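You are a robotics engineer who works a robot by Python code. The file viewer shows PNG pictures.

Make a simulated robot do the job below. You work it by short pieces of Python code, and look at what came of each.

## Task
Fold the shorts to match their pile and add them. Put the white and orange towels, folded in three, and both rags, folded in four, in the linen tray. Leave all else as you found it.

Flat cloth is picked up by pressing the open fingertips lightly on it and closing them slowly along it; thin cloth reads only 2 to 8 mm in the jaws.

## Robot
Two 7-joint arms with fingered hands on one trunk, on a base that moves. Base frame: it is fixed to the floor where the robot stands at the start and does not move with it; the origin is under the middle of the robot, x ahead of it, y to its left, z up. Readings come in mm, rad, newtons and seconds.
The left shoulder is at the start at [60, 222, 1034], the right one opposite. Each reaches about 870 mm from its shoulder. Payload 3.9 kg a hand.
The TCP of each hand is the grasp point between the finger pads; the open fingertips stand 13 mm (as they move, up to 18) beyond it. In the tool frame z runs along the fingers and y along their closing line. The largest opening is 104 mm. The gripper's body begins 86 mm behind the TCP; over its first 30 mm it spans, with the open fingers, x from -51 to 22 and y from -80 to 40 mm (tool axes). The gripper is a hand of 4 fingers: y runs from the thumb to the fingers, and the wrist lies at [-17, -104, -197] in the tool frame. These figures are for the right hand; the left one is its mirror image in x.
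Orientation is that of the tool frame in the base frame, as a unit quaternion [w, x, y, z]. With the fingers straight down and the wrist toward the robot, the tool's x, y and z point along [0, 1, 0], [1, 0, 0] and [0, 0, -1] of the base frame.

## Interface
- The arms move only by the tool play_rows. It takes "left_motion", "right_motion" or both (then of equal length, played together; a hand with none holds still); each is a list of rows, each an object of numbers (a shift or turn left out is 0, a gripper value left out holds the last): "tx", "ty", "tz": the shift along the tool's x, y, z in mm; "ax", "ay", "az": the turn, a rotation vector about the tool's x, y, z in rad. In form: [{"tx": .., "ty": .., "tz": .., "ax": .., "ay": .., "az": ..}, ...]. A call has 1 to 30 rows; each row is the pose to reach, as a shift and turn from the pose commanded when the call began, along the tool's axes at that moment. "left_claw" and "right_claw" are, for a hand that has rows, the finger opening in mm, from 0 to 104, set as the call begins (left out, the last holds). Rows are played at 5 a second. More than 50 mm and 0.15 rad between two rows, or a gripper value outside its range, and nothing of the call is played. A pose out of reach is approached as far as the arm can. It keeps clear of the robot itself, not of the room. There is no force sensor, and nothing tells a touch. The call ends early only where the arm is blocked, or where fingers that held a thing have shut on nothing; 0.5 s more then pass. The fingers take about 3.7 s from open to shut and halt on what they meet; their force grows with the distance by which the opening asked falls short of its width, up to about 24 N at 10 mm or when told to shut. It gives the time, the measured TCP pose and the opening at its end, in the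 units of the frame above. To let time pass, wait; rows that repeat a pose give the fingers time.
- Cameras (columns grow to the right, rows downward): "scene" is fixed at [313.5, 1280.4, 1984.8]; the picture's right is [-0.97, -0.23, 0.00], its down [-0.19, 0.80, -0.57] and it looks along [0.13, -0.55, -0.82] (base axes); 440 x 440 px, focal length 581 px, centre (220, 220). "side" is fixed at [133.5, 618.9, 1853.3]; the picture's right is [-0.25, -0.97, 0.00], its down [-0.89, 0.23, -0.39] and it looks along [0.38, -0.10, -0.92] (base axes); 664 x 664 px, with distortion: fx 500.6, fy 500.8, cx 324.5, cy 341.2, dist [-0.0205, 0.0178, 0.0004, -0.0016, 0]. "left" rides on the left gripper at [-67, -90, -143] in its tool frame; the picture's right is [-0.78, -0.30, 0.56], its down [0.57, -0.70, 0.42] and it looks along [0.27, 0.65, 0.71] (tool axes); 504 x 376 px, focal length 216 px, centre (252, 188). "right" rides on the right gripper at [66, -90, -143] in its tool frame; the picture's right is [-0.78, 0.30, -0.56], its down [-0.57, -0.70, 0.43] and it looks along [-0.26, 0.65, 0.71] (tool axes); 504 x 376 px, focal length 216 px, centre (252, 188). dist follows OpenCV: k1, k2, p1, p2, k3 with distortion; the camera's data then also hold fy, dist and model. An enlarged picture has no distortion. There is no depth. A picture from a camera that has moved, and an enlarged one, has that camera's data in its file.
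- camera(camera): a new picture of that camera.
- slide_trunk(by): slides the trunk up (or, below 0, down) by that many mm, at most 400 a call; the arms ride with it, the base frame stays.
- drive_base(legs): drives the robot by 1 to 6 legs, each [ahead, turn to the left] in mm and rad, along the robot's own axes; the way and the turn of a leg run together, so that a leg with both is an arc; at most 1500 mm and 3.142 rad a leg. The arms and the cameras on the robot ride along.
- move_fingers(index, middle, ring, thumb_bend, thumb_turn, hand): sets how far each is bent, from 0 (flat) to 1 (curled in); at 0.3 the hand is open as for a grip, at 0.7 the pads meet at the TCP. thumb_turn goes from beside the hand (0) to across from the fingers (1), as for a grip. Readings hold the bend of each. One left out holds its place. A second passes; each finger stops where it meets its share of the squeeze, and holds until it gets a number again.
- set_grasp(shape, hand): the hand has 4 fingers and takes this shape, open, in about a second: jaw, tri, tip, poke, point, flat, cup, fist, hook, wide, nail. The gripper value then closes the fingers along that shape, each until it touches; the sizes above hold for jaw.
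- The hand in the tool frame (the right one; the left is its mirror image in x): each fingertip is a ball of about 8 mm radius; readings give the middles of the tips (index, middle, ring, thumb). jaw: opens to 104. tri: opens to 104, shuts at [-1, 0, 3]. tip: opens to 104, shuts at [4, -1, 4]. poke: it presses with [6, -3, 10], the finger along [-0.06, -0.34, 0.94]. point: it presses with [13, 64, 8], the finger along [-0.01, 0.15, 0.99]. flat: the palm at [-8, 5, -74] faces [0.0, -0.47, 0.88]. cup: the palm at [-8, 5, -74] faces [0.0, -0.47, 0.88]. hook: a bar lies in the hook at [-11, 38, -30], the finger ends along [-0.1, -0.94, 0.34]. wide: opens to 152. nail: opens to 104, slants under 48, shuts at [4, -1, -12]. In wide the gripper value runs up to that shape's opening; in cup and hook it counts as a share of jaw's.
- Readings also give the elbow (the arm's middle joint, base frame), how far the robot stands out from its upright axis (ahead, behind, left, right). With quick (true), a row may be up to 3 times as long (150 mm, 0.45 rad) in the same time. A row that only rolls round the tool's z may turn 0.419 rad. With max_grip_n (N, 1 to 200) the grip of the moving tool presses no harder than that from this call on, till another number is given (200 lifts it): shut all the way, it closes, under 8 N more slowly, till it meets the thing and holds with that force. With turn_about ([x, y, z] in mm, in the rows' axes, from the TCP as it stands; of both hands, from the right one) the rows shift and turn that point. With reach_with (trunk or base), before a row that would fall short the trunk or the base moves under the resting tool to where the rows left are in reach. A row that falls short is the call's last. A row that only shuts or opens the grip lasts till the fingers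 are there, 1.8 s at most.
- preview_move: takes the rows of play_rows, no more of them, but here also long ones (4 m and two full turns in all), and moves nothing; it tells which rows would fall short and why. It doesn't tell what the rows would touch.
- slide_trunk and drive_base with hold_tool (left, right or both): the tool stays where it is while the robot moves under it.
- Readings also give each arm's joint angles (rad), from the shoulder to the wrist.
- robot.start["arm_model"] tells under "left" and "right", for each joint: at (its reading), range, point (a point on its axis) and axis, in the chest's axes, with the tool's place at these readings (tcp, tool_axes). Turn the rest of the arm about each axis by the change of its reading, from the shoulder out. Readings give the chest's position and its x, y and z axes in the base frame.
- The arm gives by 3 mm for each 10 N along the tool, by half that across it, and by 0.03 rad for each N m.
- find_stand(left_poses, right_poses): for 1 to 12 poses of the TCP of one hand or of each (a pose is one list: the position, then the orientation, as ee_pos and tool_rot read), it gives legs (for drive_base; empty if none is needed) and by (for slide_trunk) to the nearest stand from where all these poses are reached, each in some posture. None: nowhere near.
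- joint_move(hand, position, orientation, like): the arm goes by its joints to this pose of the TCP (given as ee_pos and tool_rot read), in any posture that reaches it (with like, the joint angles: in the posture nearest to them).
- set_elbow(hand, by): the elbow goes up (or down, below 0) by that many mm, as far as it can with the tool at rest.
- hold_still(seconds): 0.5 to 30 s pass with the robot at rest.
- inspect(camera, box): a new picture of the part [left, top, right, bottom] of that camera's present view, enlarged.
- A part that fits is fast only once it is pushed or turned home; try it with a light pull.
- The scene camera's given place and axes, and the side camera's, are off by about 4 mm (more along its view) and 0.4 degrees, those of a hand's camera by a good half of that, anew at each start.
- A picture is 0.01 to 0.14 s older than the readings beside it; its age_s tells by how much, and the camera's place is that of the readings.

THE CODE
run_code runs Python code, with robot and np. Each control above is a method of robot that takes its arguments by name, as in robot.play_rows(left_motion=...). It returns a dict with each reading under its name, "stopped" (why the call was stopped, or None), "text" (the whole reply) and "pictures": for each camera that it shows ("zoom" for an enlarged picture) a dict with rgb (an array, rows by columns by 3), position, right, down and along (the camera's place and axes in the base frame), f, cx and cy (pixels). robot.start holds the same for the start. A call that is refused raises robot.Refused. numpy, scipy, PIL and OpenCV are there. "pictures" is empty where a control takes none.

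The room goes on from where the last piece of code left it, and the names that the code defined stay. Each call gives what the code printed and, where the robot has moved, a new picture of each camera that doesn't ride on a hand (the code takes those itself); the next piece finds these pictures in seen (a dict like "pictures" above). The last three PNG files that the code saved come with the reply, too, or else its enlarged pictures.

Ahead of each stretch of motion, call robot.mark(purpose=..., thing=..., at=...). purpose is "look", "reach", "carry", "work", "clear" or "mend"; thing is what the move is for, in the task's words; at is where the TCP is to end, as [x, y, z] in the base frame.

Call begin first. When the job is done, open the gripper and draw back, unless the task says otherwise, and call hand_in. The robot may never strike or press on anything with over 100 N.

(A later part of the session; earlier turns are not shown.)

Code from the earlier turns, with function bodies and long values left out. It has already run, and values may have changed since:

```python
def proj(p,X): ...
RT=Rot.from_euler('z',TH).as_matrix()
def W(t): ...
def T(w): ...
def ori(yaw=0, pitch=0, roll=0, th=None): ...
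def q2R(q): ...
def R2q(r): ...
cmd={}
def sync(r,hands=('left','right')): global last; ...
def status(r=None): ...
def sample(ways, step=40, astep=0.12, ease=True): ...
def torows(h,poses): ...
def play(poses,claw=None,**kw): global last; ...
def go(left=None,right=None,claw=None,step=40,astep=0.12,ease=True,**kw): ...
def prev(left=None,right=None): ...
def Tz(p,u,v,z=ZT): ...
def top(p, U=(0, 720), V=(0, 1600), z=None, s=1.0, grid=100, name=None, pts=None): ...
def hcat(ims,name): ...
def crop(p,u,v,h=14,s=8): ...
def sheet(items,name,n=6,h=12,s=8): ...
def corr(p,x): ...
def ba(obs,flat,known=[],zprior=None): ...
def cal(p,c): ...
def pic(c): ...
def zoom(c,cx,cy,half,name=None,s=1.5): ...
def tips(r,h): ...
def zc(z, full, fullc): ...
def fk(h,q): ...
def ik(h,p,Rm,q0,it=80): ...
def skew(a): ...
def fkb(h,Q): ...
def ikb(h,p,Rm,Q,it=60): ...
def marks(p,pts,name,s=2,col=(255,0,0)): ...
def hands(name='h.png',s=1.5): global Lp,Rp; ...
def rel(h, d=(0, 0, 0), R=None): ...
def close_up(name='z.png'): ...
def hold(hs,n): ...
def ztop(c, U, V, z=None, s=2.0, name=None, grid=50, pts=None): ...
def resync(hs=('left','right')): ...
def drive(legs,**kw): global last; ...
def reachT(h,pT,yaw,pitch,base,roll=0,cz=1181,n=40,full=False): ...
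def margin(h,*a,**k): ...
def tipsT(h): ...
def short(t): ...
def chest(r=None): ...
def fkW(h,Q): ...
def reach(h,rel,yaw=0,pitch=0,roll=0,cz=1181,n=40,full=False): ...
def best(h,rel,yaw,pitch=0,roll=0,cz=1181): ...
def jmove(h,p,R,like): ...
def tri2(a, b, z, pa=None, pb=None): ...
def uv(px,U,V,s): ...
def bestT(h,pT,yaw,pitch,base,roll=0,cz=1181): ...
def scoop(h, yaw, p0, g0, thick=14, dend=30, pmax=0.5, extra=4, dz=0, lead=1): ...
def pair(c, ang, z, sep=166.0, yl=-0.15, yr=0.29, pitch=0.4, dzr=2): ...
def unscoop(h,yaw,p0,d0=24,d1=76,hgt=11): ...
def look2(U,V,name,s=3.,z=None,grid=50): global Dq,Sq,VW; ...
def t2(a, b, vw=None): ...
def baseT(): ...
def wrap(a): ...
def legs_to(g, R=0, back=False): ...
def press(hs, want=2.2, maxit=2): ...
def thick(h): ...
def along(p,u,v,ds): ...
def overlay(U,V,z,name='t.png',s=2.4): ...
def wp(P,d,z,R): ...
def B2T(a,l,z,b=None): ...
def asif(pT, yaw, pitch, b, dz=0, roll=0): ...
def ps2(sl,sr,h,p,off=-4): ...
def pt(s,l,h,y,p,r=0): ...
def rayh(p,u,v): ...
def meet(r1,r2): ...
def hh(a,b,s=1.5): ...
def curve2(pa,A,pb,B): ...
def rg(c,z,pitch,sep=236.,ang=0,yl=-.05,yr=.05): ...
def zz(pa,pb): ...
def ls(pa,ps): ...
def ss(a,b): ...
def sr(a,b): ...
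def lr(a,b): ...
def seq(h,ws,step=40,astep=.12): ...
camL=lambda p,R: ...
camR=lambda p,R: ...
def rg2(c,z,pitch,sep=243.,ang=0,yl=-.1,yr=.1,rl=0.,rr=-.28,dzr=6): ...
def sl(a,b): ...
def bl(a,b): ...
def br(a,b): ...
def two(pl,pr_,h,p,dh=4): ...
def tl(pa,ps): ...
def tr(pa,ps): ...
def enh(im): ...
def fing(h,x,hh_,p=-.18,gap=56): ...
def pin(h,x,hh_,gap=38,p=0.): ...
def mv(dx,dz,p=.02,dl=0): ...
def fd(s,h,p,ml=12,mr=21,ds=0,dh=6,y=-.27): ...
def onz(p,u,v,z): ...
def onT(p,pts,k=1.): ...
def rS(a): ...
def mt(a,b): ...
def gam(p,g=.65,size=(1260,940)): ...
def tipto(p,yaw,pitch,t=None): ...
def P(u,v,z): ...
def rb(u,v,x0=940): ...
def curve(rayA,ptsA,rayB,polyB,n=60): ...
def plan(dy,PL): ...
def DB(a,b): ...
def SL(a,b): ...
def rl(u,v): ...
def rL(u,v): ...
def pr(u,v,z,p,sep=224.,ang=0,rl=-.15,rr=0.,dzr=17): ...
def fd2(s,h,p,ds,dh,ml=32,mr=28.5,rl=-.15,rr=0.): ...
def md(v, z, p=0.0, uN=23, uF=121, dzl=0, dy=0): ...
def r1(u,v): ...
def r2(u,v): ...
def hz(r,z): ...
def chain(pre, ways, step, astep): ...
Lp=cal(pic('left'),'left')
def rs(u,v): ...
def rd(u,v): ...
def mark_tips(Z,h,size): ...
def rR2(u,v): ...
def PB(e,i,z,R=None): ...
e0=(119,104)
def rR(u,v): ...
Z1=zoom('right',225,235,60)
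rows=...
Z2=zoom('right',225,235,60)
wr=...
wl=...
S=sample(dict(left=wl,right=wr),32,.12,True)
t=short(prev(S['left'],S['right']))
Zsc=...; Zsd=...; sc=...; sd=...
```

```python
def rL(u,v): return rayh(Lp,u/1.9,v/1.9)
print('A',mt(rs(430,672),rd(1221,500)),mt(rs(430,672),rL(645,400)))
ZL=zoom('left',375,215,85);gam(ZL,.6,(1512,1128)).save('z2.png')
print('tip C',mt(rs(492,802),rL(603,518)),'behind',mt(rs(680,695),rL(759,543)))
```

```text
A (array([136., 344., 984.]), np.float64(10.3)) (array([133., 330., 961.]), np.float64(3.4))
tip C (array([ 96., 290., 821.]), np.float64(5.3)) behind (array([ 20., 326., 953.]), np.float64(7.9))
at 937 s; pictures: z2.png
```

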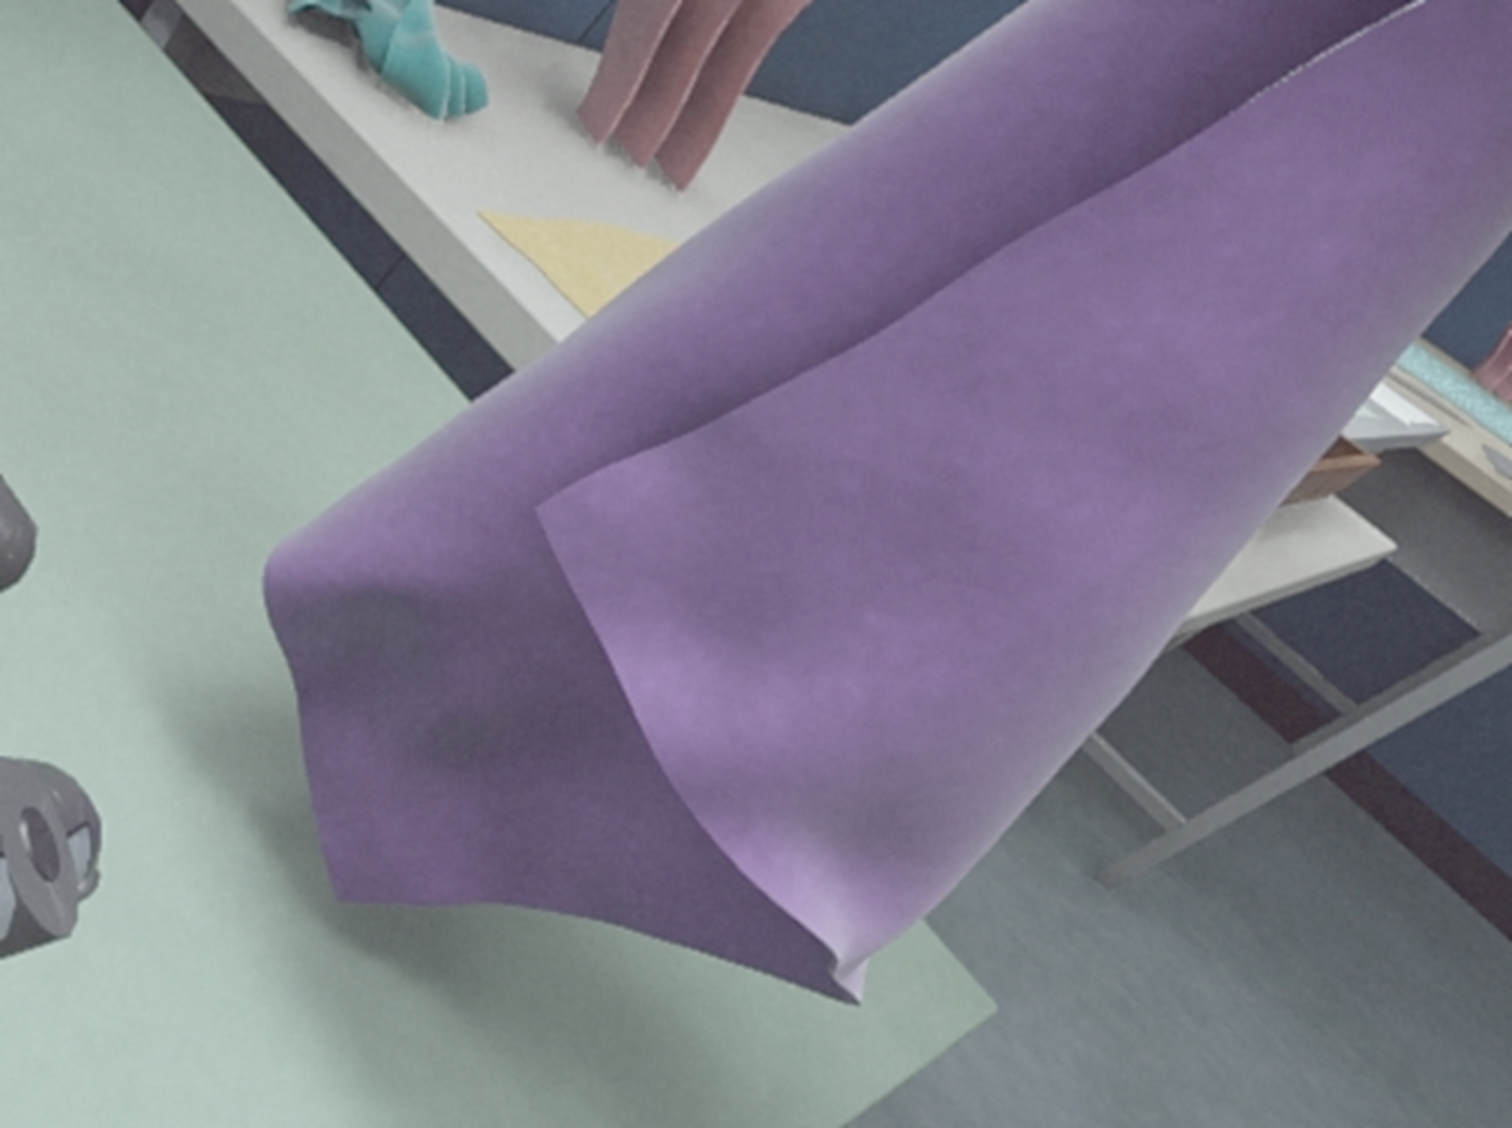

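```python
for yy in(1.65,1.85,2.05):
    for P in([125,335,1235],[150,360,1235],[100,380,1235]):
        print(yy,P,short(prev(None,[(W(P),ori(yy,.05,-1.0))]))[:200])
for yl in(-.3,-.5,-.7,-.9):
    print(yl,short(prev([(W([150,420,1030]),ori(yl,0,-1.3)),(W([115,365,1020]),ori(yl,0,-1.3))],None))[:200])
```

```text
1.65 [125, 335, 1235] every row is in reach
1.65 [150, 360, 1235] every row is in reach
1.65 [100, 380, 1235] every row is in reach
1.85 [125, 335, 1235] every row is in reach
1.85 [150, 360, 1235] every row is in reach
1.85 [100, 380, 1235] every row is in reach
2.05 [125, 335, 1235] every row is in reach
2.05 [150, 360, 1235] every row is in reach
2.05 [100, 380, 1235] every row is in reach
-0.3 every row is in reach
-0.5 every row is in reach
-0.7 every row is in reach
-0.9 every row is in reach
at 937 s; pictures: scene, side
```

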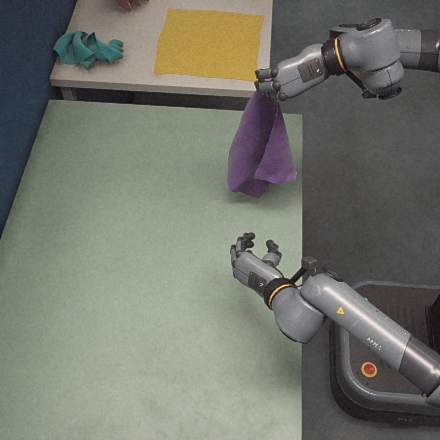

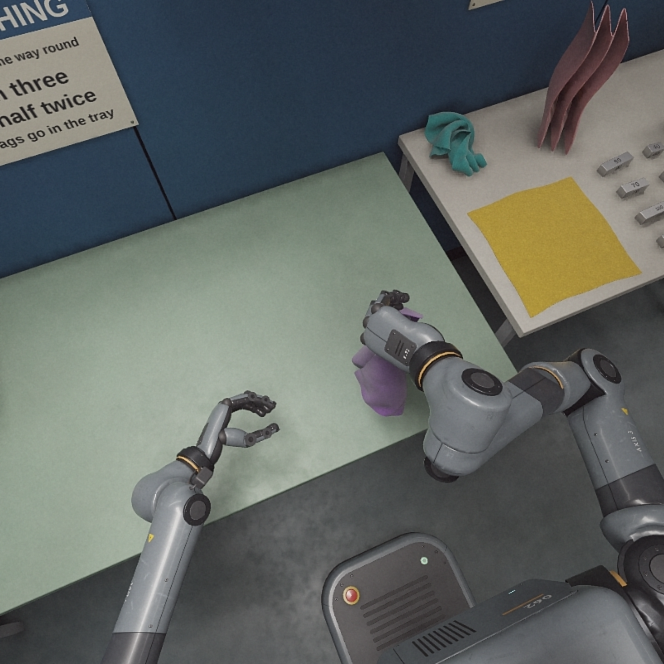

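```python
wr=[(W([130,350,1232]),ori(1.9,.05,-1.1))];wl=[(W([170,500,1010]),ori(-.45,0,-1.3))]
S=sample(dict(left=wl,right=wr),32,.11,True);t=short(prev(S['left'],S['right']));print(t,len(S['left']))
def snap(c,hs=60,hd=60,zl=None,name='z.png',hand='left'):
    global Zsc,Zsd,ZH,sc,sd,HP
    sc=cal(pic('scene'),'scene');sd=cal(pic('side'),'side');c1=proj(sc,[W(c)])[0];c2=proj(sd,[W(c)])[0]
    Zsc=cal(zoom('scene',c1[0],c1[1],hs),'scene');Zsd=cal(zoom('side',c2[0],c2[1],hd),'side')
    hcat([gam(Zsc,.65,(950,950)),gam(Zsd,.65,(950,950))],name)
    if zl:
        HP=pic(hand);c3=proj(HP,[W(c)])[0];ZH=zoom(hand,c3[0],c3[1],zl);gam(ZH,.6,(1512,1128)).save('z2.png')
def rH(u,v): return rayh(ZH,u/3,v/3)
if t.startswith('every'):
    play(S);status();print(thick('right'))
    import time;time.sleep(2)
    snap([120,370,1020],60,60,90)
```

```text
every row is in reach 12
left T [ 170.9  499.8 1009.6] err [ 1.  -0.1 -0.4] rot err 0.005 gap 23.7 elb [-183.  797. 1040.] q [ 0.56  0.86 -0.34  1.52  2.17 -1.08  0.22]
right T [ 130.6  349.7 1231.3] err [ 0.7 -0.2 -0.7] rot err 0.003 gap 0.0 elb [-128.   -0. 1068.] q [ 0.82  0.73 -0.22  2.26  1.25 -1.2  -1.01]
base [-423.  381.] -0.004 chest z 1181.0 t 939.8 stopped None
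[-2.6 -1.4]
at 945 s; pictures: scene, side, z.png, z2.png
```

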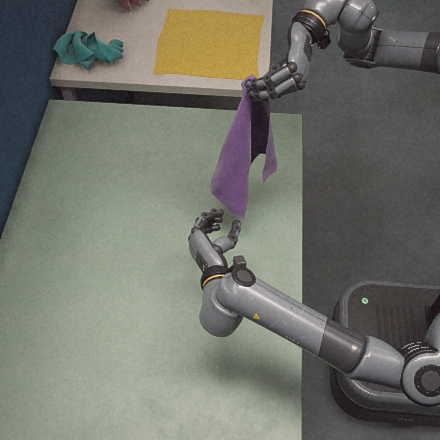

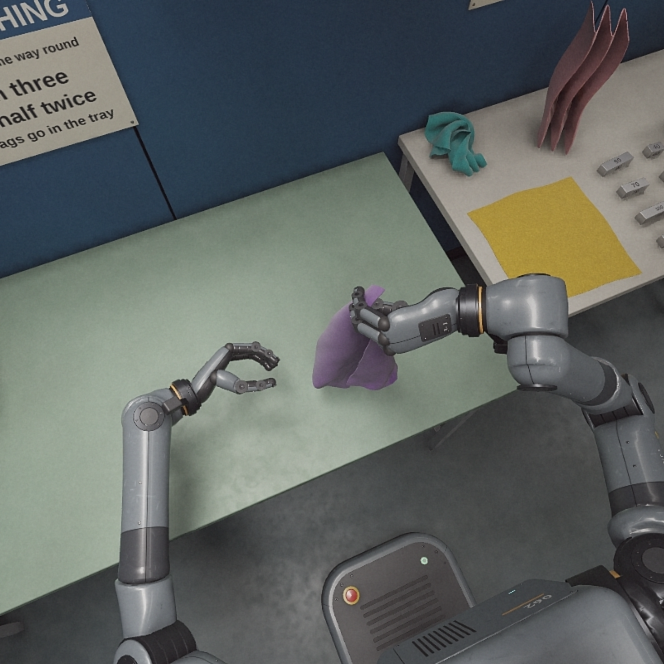

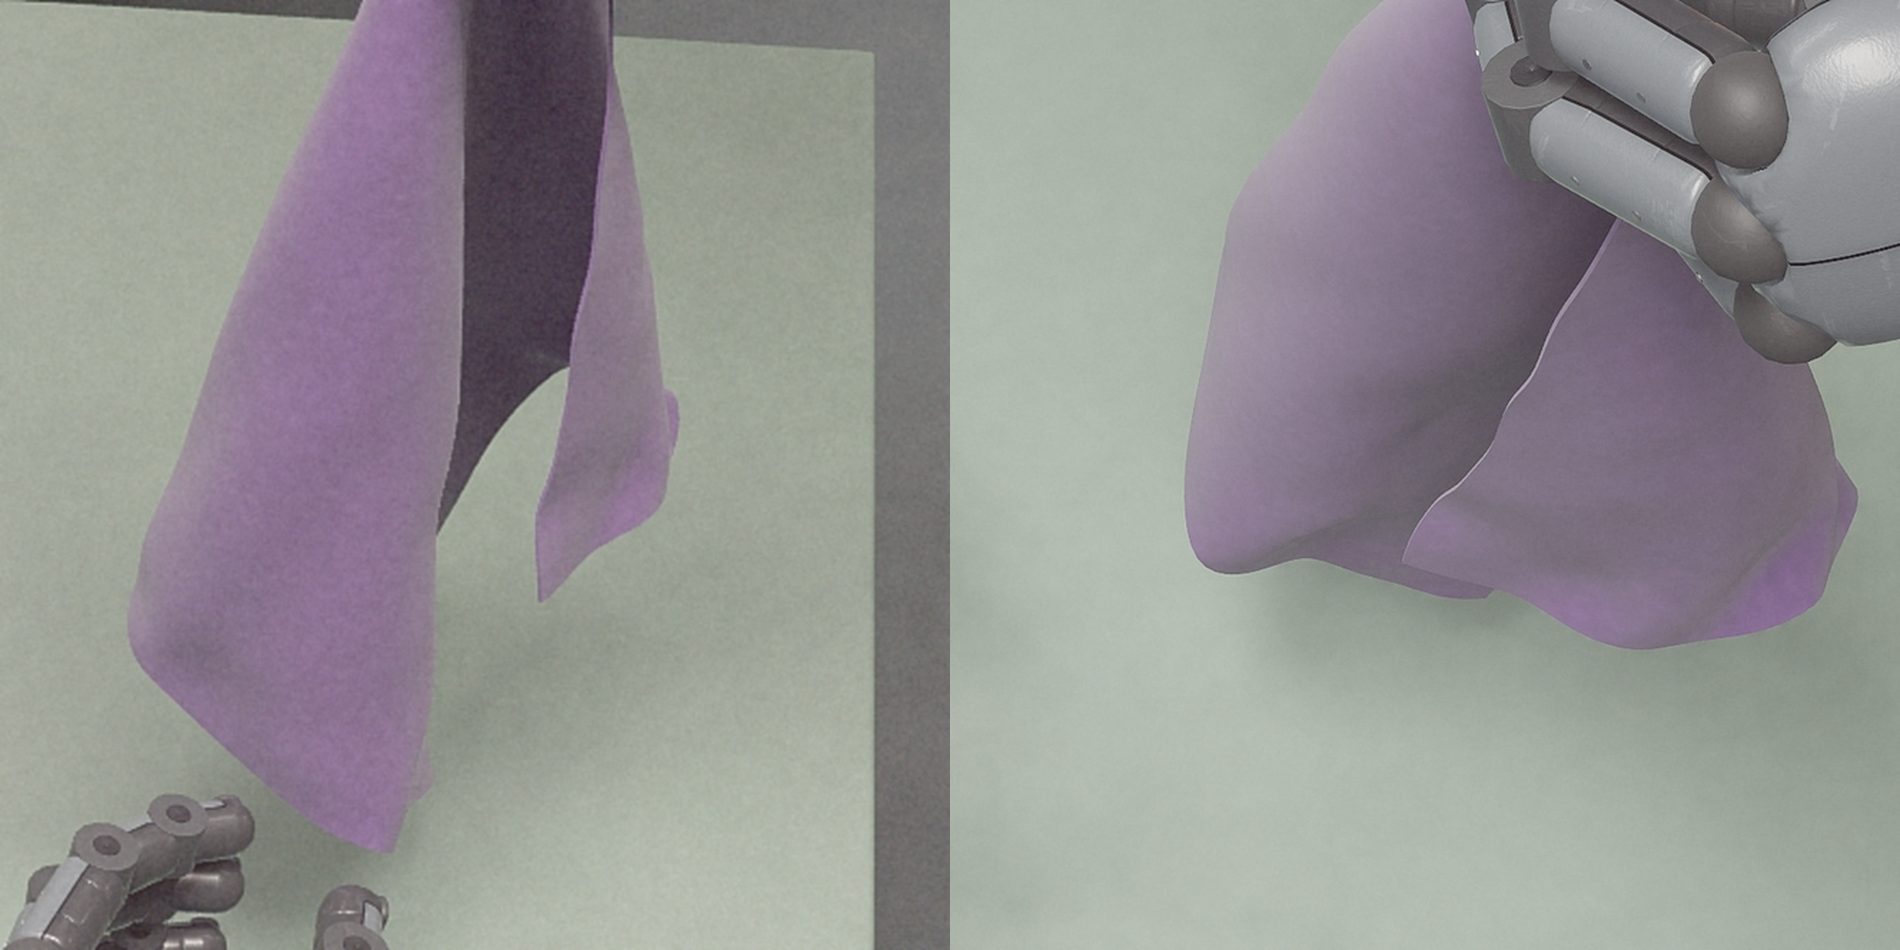

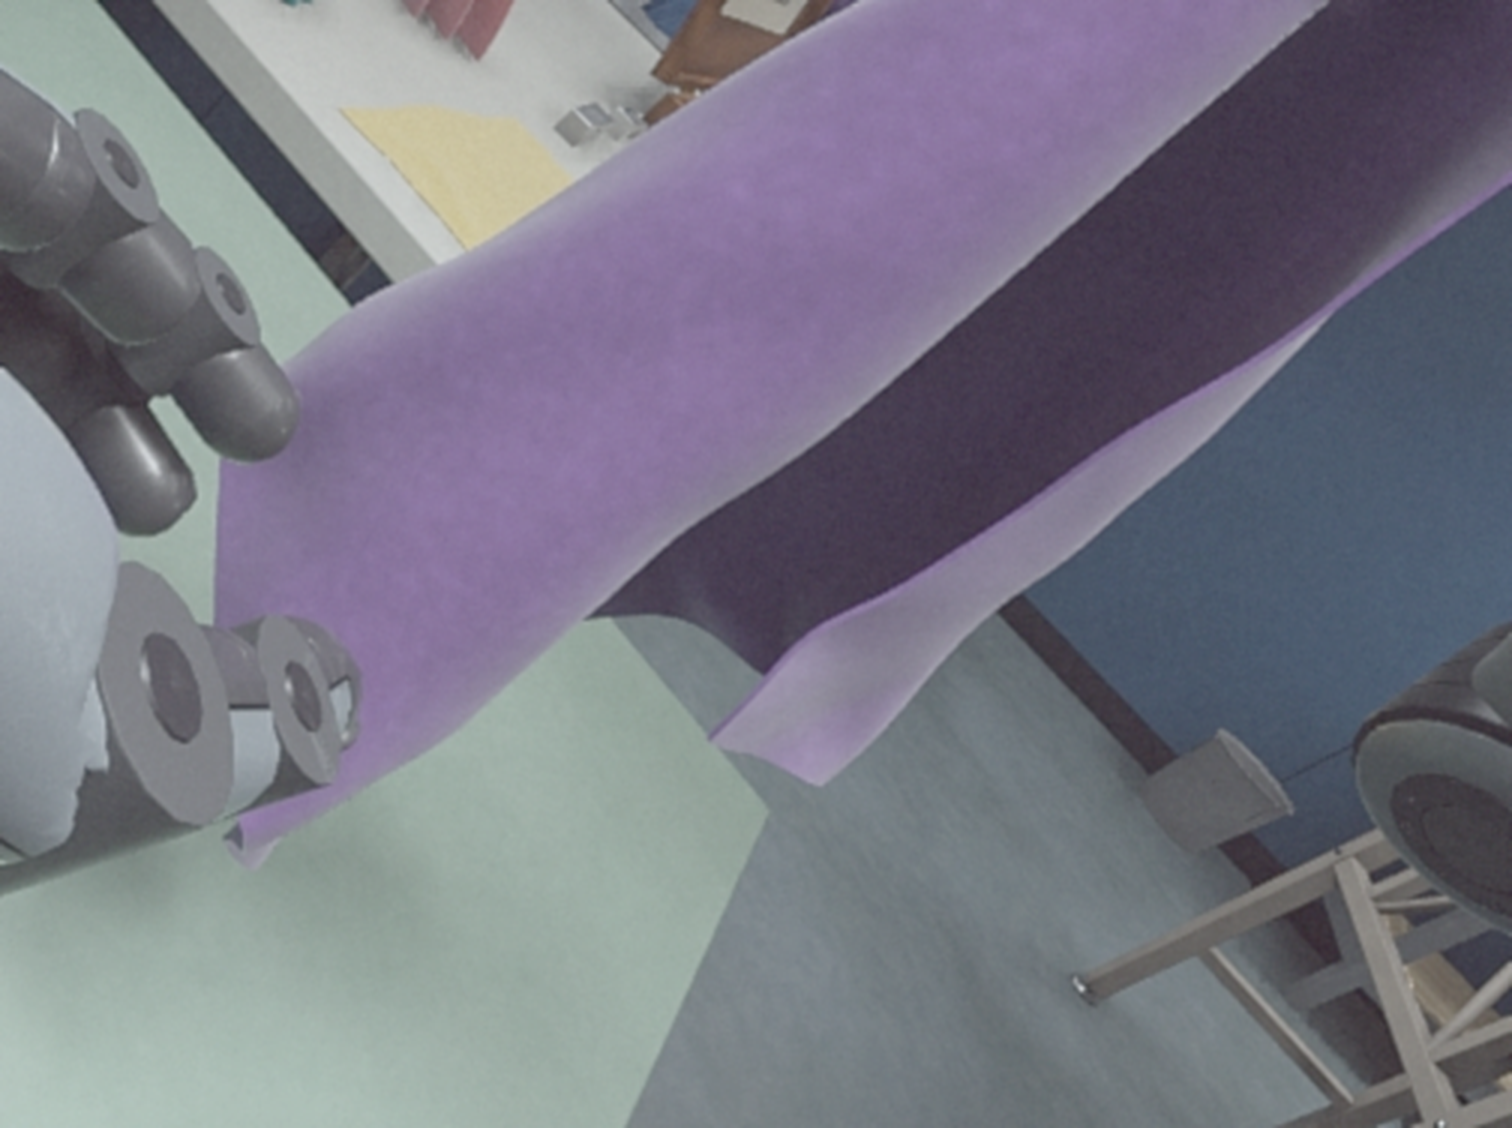

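```python
print('A',mt(rs(540,602),rd(1402,563)),mt(rs(540,602),rH(711,739)),mt(rd(1402,563),rH(711,739)))
pe=[(1402,563),(1418,525),(1442,494),(1490,450),(1508,408),(1535,372),(1560,315),(1617,220)]
print('edge AB');curve(rs,[(537,560),(537,512),(553,465),(565,420),(572,350),(590,270),(603,150)],rd,pe,200)
print('edge AD');curve(rs,[(560,585),(590,555),(625,536),(655,518),(667,485)],rd,[(1402,563),(1490,590),(1540,610),(1600,640),(1645,649),(1720,638),(1790,620),(1820,598),(1835,560)],200)
print('body fold');curve(rs,[(440,520),(455,430),(463,330),(465,200)],rH,[(440,740),(530,665),(590,615),(690,530),(800,450),(1000,280),(1330,0)],200)
print('low fold',mt(rs(385,850),rd(1220,572)))
```

```text
A (array([ 108.,  386., 1002.]), np.float64(2.0)) (array([104., 378., 990.]), np.float64(7.6)) (array([106., 386., 995.]), np.float64(10.7))
edge AB
(537, 560) [ 109.  383. 1016.] 0.0
(537, 512) [ 110.  378. 1030.] 0.0
(553, 465) [ 107.  377. 1049.] 0.0
(565, 420) [ 105.  374. 1063.] 0.0
(572, 350) [ 105.  368. 1084.] 0.1
(590, 270) [ 102.  365. 1112.] 0.0
(603, 150) [ 102.  359. 1150.] 0.0
edge AD
(560, 585) [102. 371. 990.] 0.0
(590, 555) [  95.  367. 1000.] 0.0
(625, 536) [ 82. 302. 928.] 0.0
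(655, 518) [ 75. 327. 968.] 0.0
(667, 485) [  76.  360. 1023.] 0.0
body fold
(440, 520) [ 136.  432. 1090.] 0.0
(455, 430) [ 134.  382. 1067.] 0.0
(463, 330) [ 133.  353. 1073.] 0.0
(465, 200) [ 135.  344. 1113.] 0.0
low fold (array([147., 415., 923.]), np.float64(2.7))
at 945 s; pictures: none, as the robot has not moved
```

```python
Rl=ori(-.33,0,-1.3);K=np.array([104,365,1026.])
w=[(W([122,450,1036]),ori(-.36,0,-1.3)),(W([107,402,1035]),Rl)]
t=short(prev(w+[(W(K),Rl)],None));print(t,T(camL(W(K),Rl)),T(camR(*cmd['right'])))
if t.startswith('every'):
    robot.mark(purpose='reach',thing='purple rag',at=[float(x) for x in W(K)])
    go(left=w,step=26);status();print(tipsT('left'))
    snap([110,385,1025],30,30,55)
```

```text
every row is in reach [  57.69806002  507.56256157 1128.81073092] [  10.22866047  213.77423858 1233.53888024]
left T [ 107.3  401.2 1034.5] err [ 0.4 -0.7 -0.5] rot err 0.005 gap 23.7 elb [-212.  829. 1058.] q [ 0.49  1.03 -0.53  2.04  1.94 -0.56  0.62]
right T [ 130.5  349.8 1231.3] err [ 0.6 -0.2 -0.7] rot err 0.003 gap 0.0 elb [-128.   -0. 1068.] q [ 0.82  0.73 -0.22  2.26  1.25 -1.2  -1.01]
base [-423.  381.] -0.004 chest z 1180.8 t 946.7 stopped None
[[ 123.  389. 1041.]
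 [ 125.  394. 1023.]
 [ 128.  403. 1005.]
 [  88.  405. 1034.]]
at 949 s; pictures: scene, side, z.png, z2.png
```

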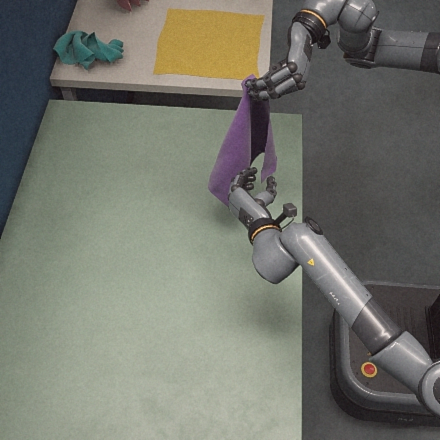

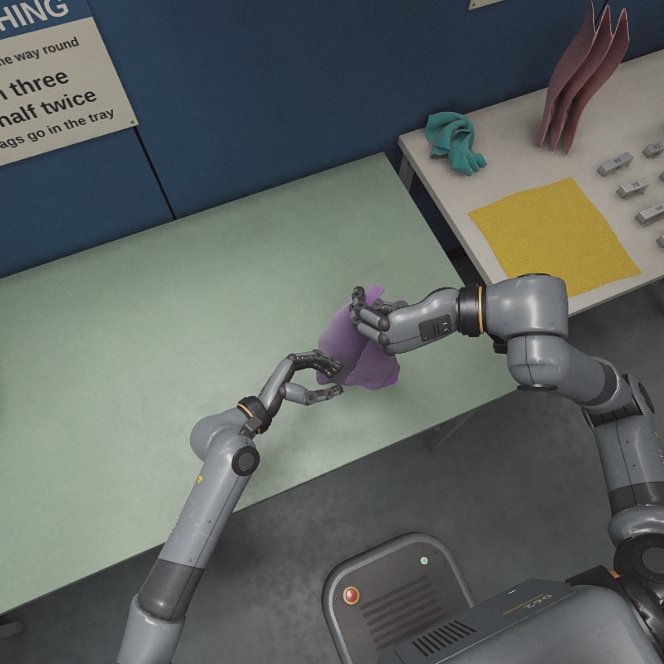

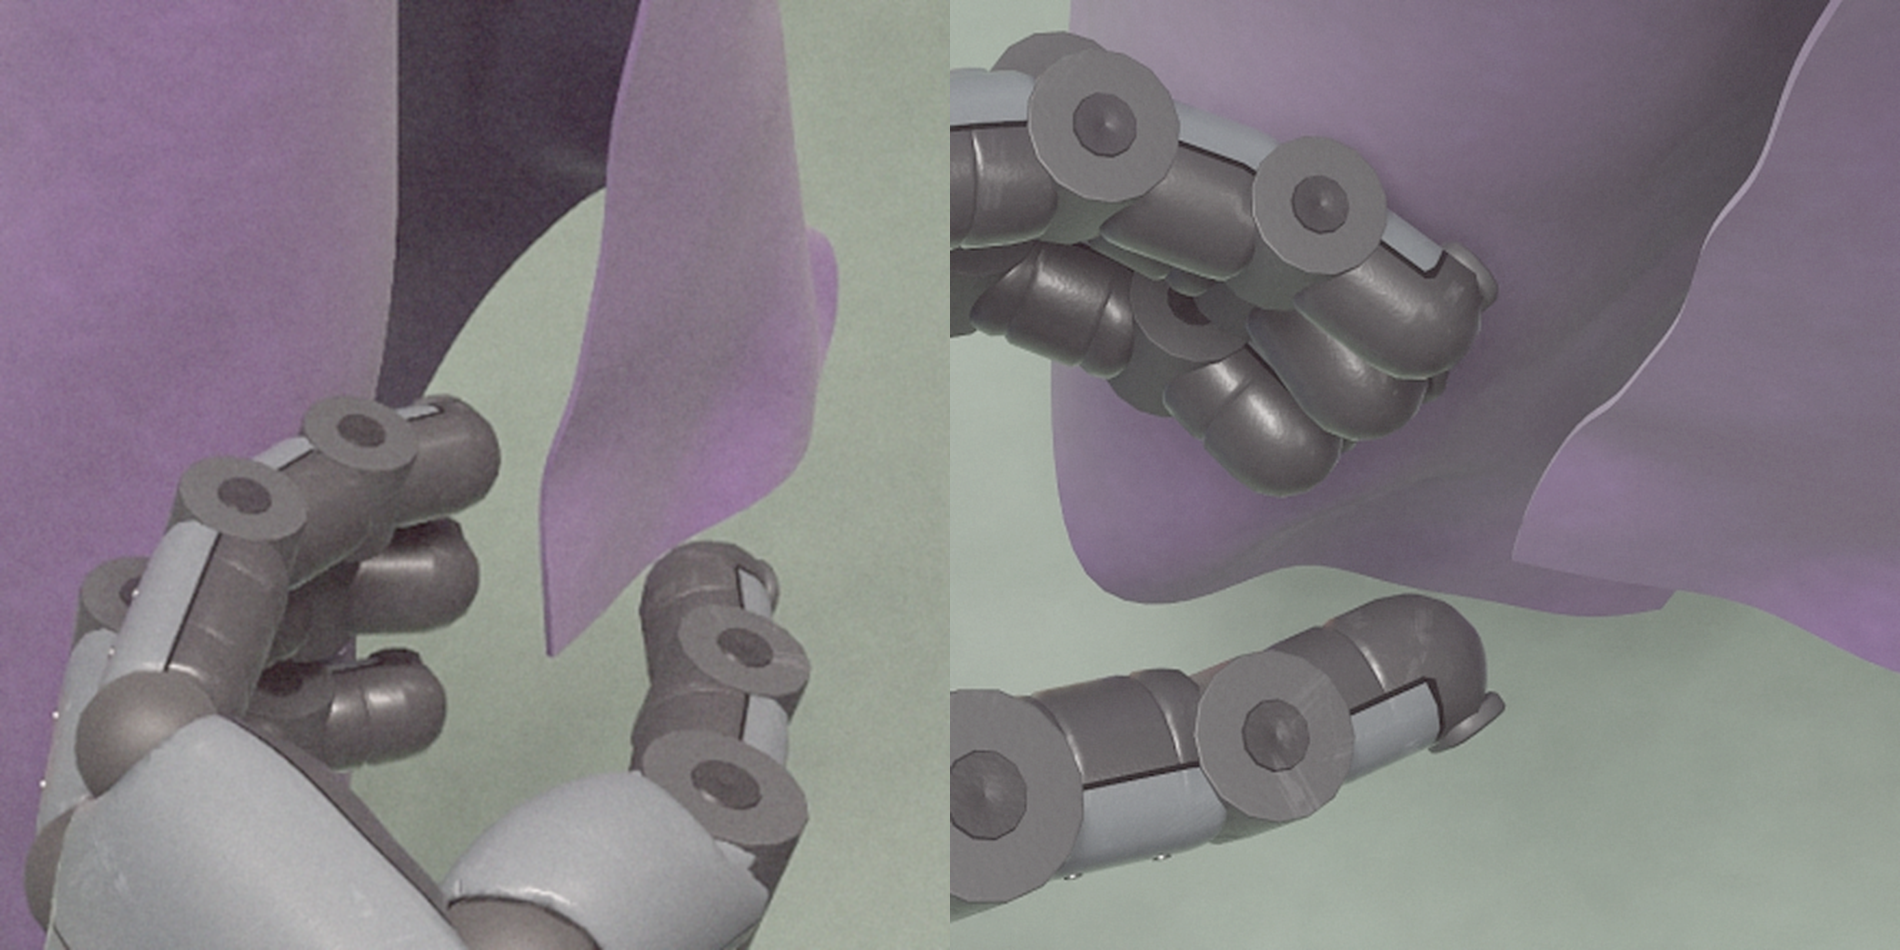

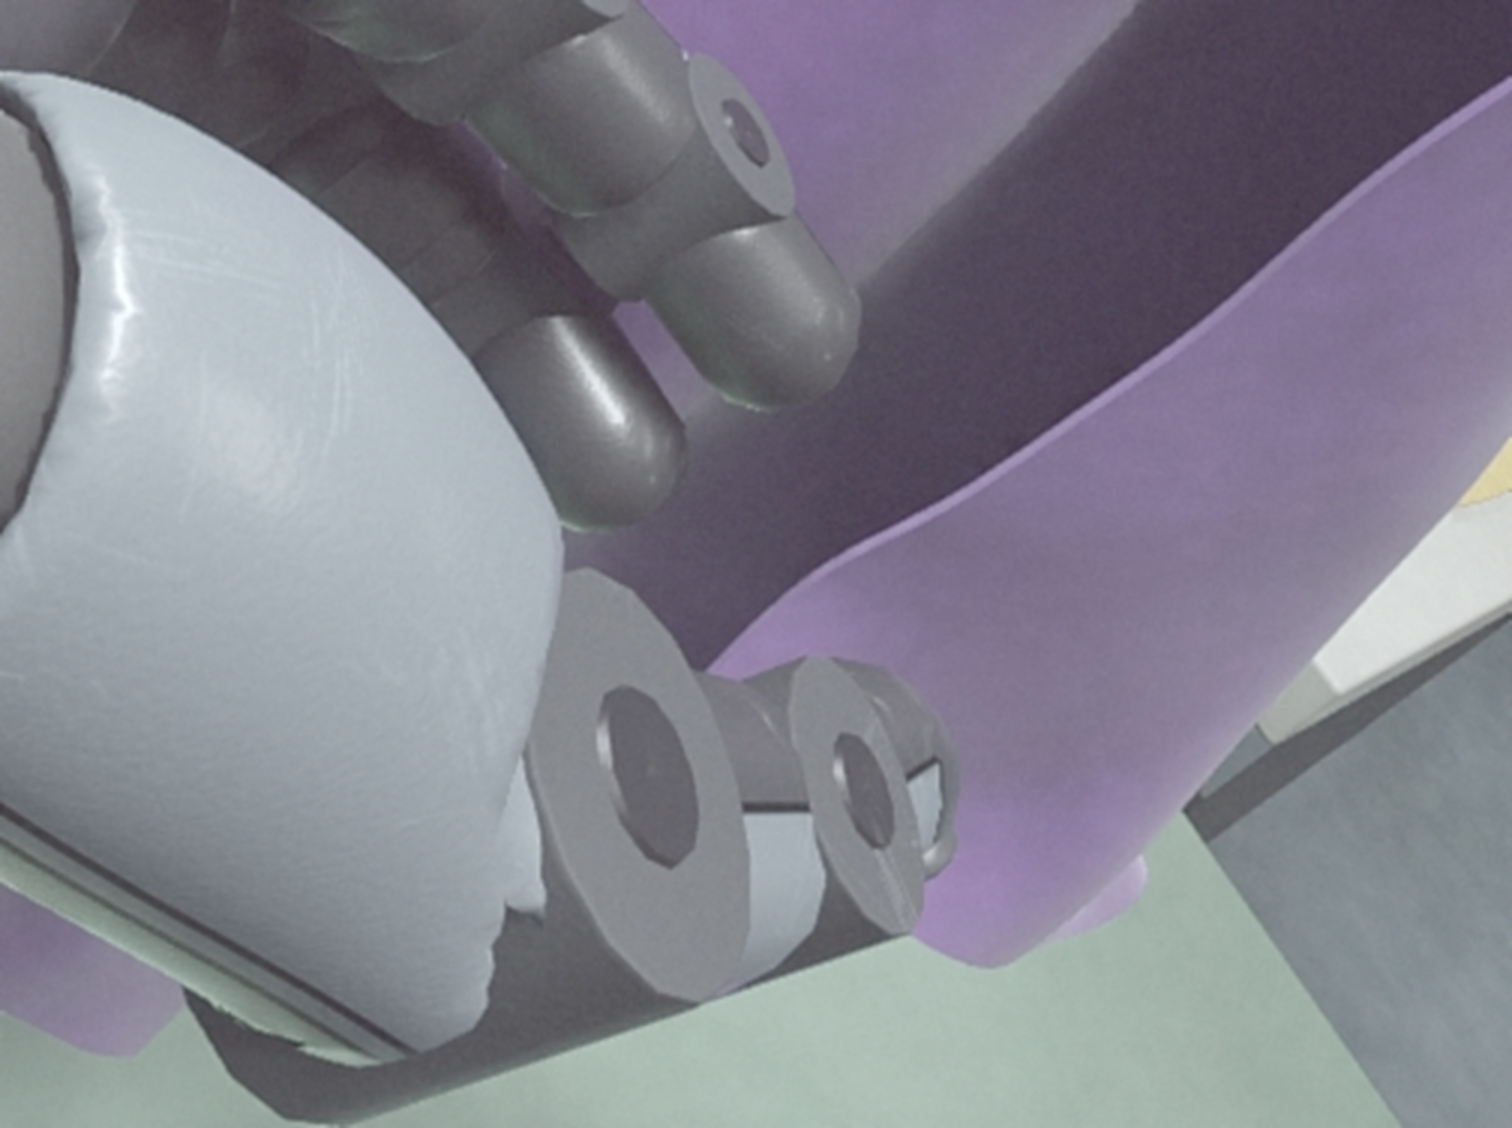

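```python
A_=mt(rs(552,656),rd(1513,560));print('A',A_)
curve(rs,[(545,580),(542,490),(570,410),(597,270)],rd,[(1513,560),(1545,475),(1580,425),(1620,400),(1675,320),(1705,235),(1760,160)],200)
print('index',mt(rs(447,450),rd(1420,318)),'thumb',mt(rs(700,595),rd(1420,660)),tipsT('left'))
```

```text
A (array([106., 379., 996.]), np.float64(0.7))
(545, 580) [ 108.  377. 1008.] 0.0
(542, 490) [ 109.  373. 1022.] 0.0
(570, 410) [ 106.  371. 1037.] 0.0
(597, 270) [ 104.  366. 1060.] 0.0
index (array([ 122.,  386., 1045.]), np.float64(0.9)) thumb (array([  88.,  400., 1037.]), np.float64(0.3)) [[ 123.  389. 1041.]
 [ 125.  394. 1023.]
 [ 128.  403. 1005.]
 [  88.  405. 1034.]]
at 949 s; pictures: none, as the robot has not moved
```

```python
play({'left':[(W(p),Rl) for p in([106,390,1028],[105,374,1020],[103.5,363,1016.5],[103,361,1016])]});status();print(tipsT('left'))
snap([108,370,1015],24,24,50)
```

```text
left T [ 103.7  360.7 1015.3] err [ 0.7 -0.2 -0.7] rot err 0.004 gap 23.7 elb [-195.  813. 1049.] q [ 0.55  0.96 -0.67  2.05  1.79 -0.47  0.72]
right T [ 130.4  349.8 1231.3] err [ 0.5 -0.2 -0.7] rot err 0.003 gap 0.0 elb [-128.   -0. 1068.] q [ 0.82  0.73 -0.22  2.26  1.25 -1.2  -1.01]
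base [-423.  381.] -0.004 chest z 1180.8 t 949.9 stopped None
[[ 119.  349. 1022.]
 [ 122.  353. 1004.]
 [ 125.  362.  986.]
 [  84.  364. 1015.]]
at 953 s; pictures: scene, side, z.png, z2.png
```

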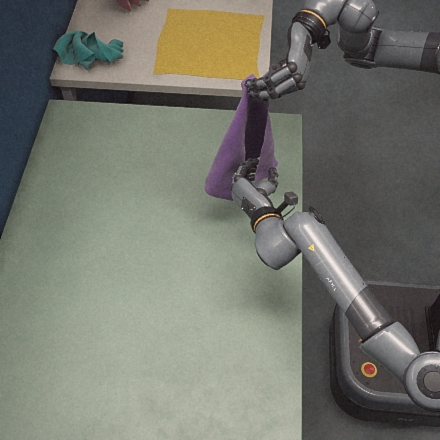

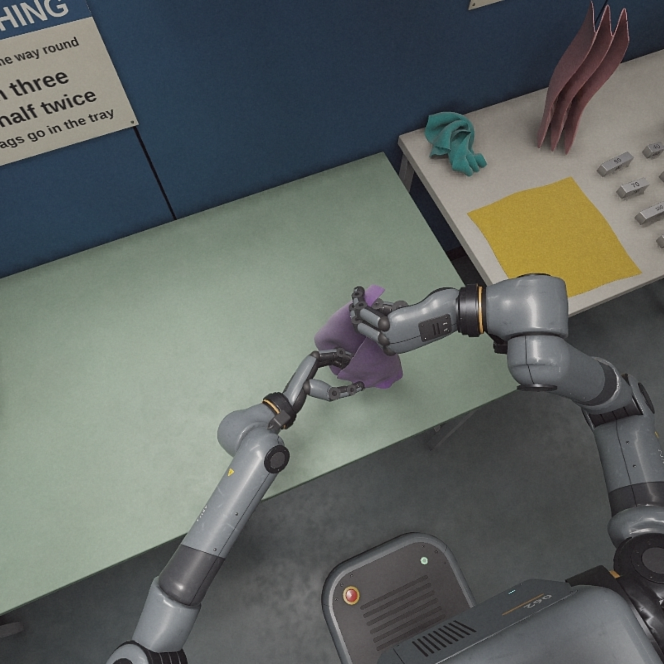

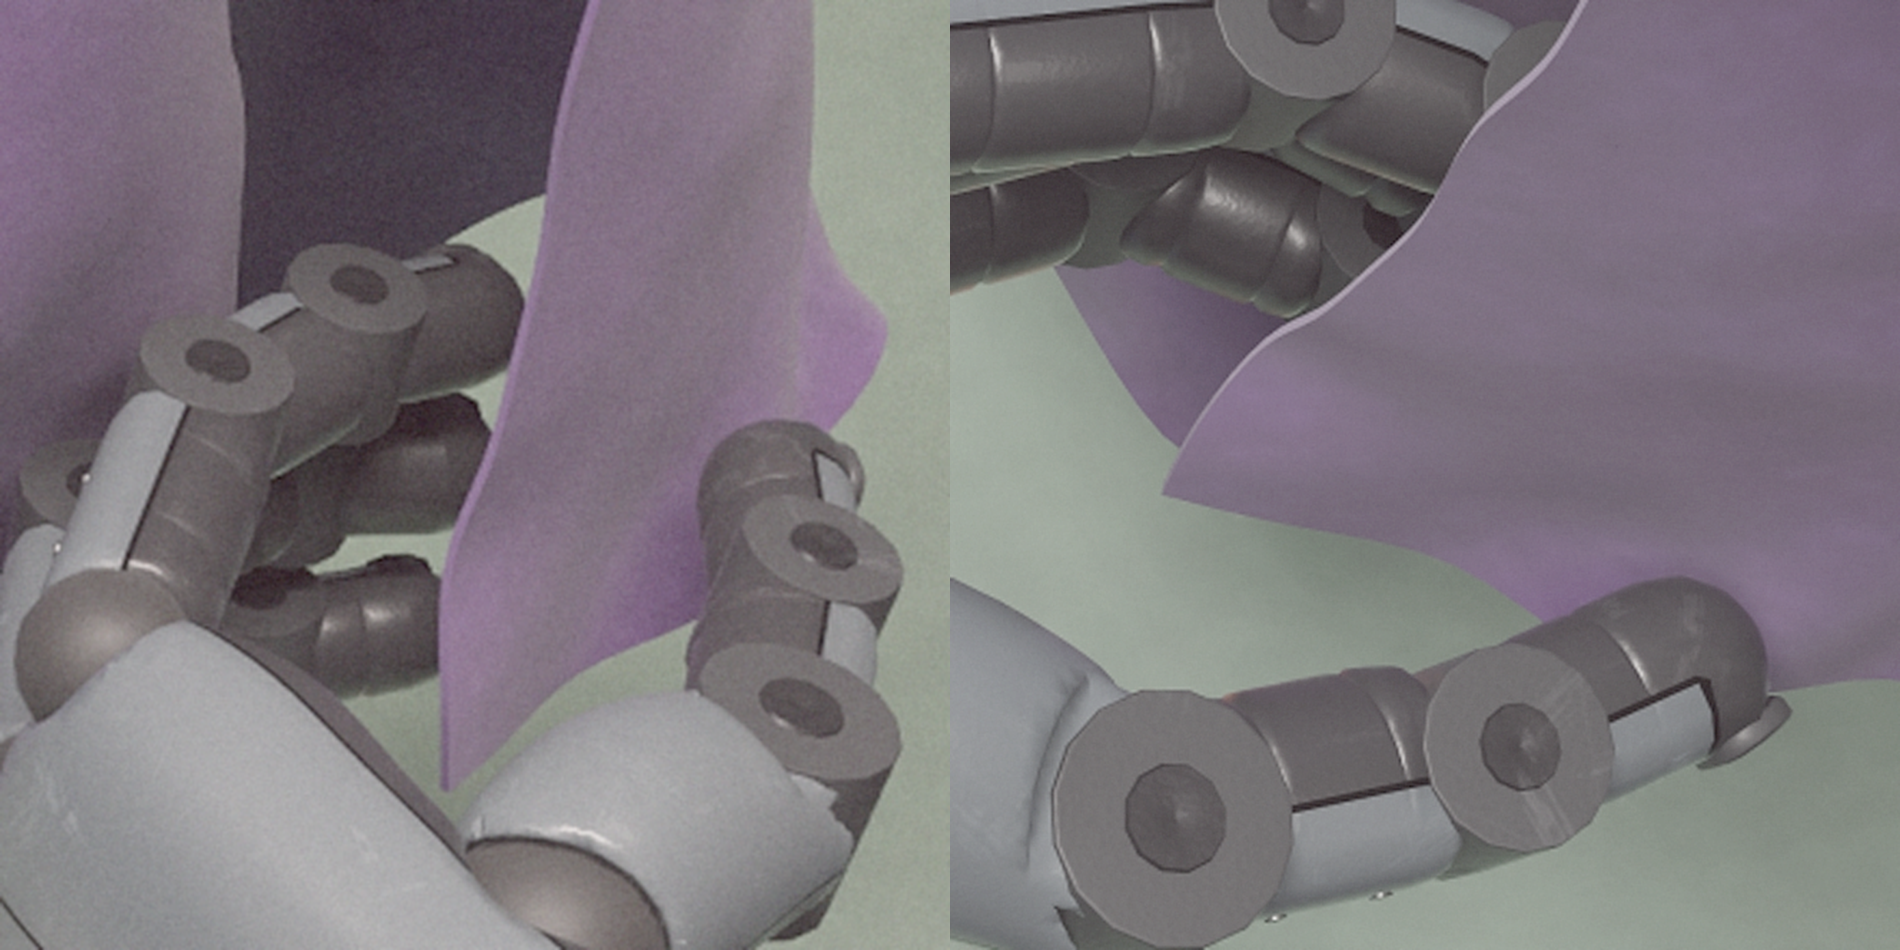

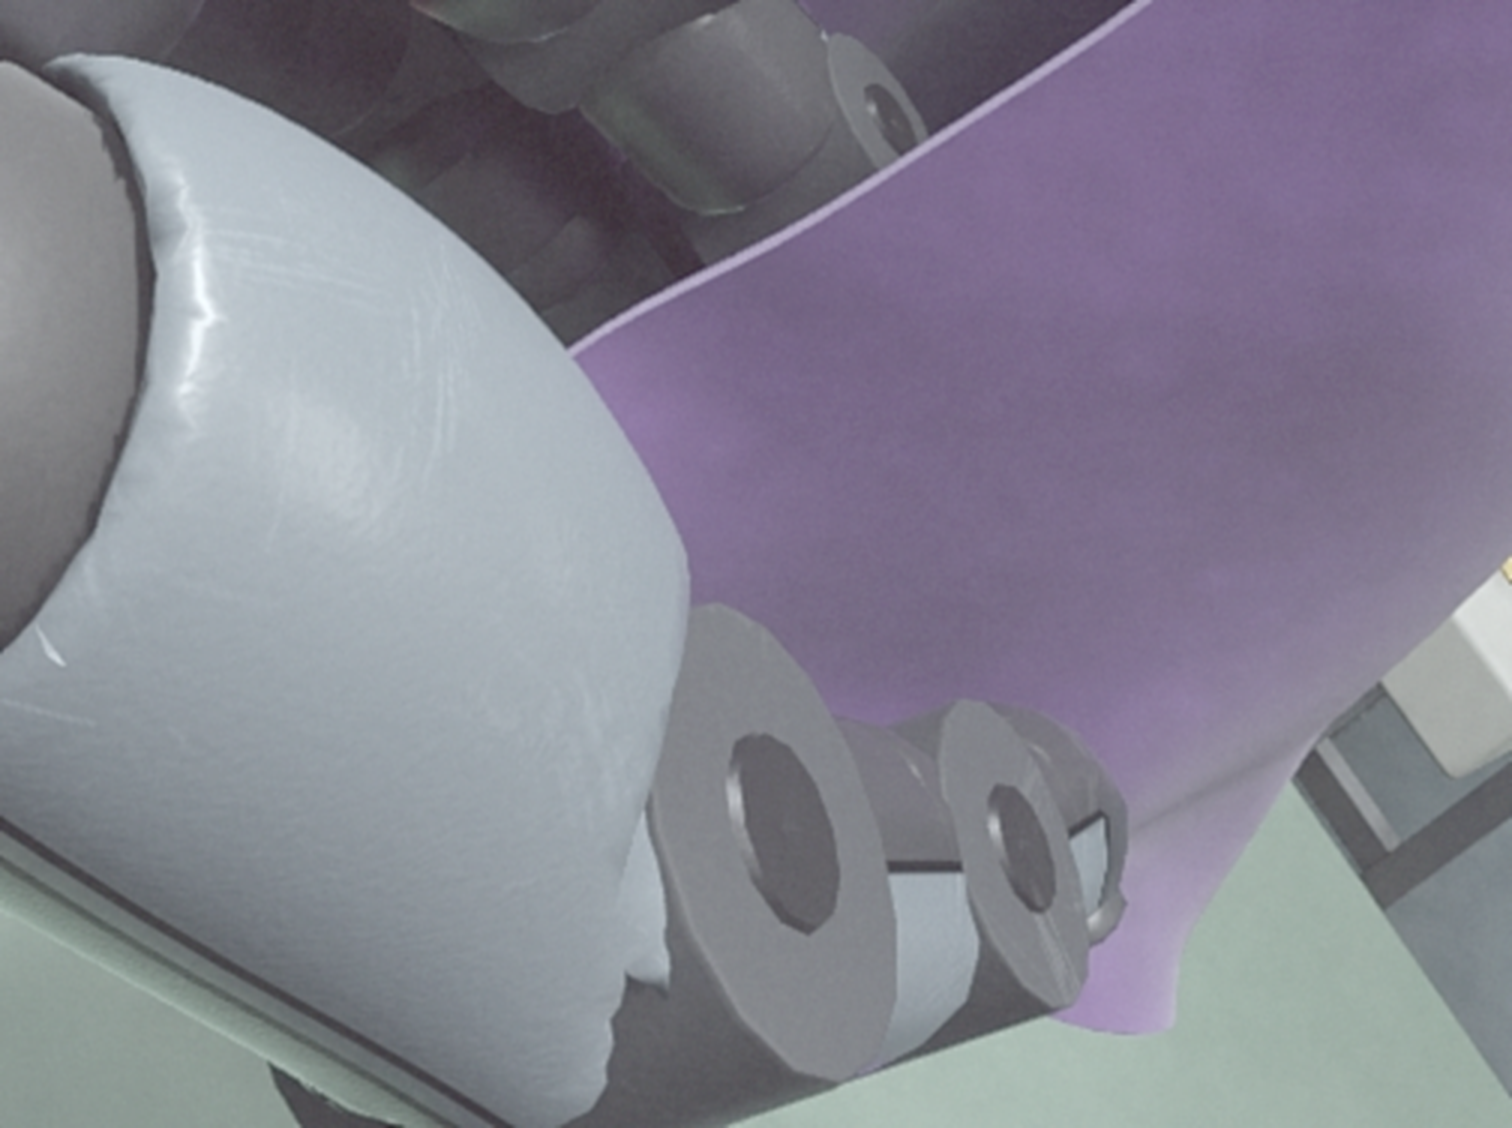

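```python
A_=mt(rs(446,792),rd(1163,494));print('A',A_)
curve(rs,[(444,680),(446,560),(490,450),(520,320)],rd,[(1163,494),(1200,415),(1250,355),(1300,320),(1400,245),(1470,135),(1550,50)],200)
print('thumb',mt(rs(770,485),rd(1685,660)))
print('lower edge');curve(rs,[(500,745),(570,685),(690,622)],rd,[(1163,494),(1280,518),(1410,548),(1480,575),(1545,620)],200)
print(Rl.apply(np.eye(3))@RT)
```

```text
A (array([ 119.,  396., 1007.]), np.float64(3.1))
(444, 680) [ 119.  394. 1023.] 0.0
(446, 560) [ 119.  389. 1037.] 0.0
(490, 450) [ 116.  387. 1053.] 0.0
(520, 320) [ 113.  381. 1067.] 0.0
thumb (array([  84.,  360., 1018.]), np.float64(0.1))
lower edge
(500, 745) [111. 368. 980.] 0.0
(570, 685) [104. 367. 989.] 0.0
(690, 622) [  94.  369. 1006.] 4.6
[[ 8.66811305e-02  2.53065219e-01 -9.63558185e-01]
 [ 9.46042344e-01 -3.24043028e-01  5.55111512e-17]
 [-3.12234312e-01 -9.11566844e-01 -2.67498829e-01]]
at 953 s; pictures: none, as the robot has not moved
```

```python
play({'left':[(W([106,368,1020]),Rl)]+[(W([108,372,1022]),Rl)]*5},claw=dict(left=0));status();print(tipsT('left'),thick('left'))
snap([108,375,1015],24,24,50)
```

```text
left T [ 108.5  371.9 1021.2] err [ 0.6 -0.  -0.8] rot err 0.004 gap 0.0 elb [-198.  816. 1051.] q [ 0.54  0.97 -0.63  2.03  1.83 -0.5   0.69]
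right T [ 130.5  349.9 1231.3] err [ 0.5 -0.1 -0.7] rot err 0.003 gap 0.0 elb [-127.   -0. 1067.] q [ 0.82  0.73 -0.22  2.26  1.25 -1.2  -1.01]
base [-423.  381.] -0.004 chest z 1180.8 t 954.9 stopped None
[[ 110.  364. 1026.]
 [ 111.  368. 1010.]
 [ 112.  379.  993.]
 [  99.  370. 1020.]] [-0.1  2.2]
at 956 s; pictures: scene, side, z.png, z2.png
```

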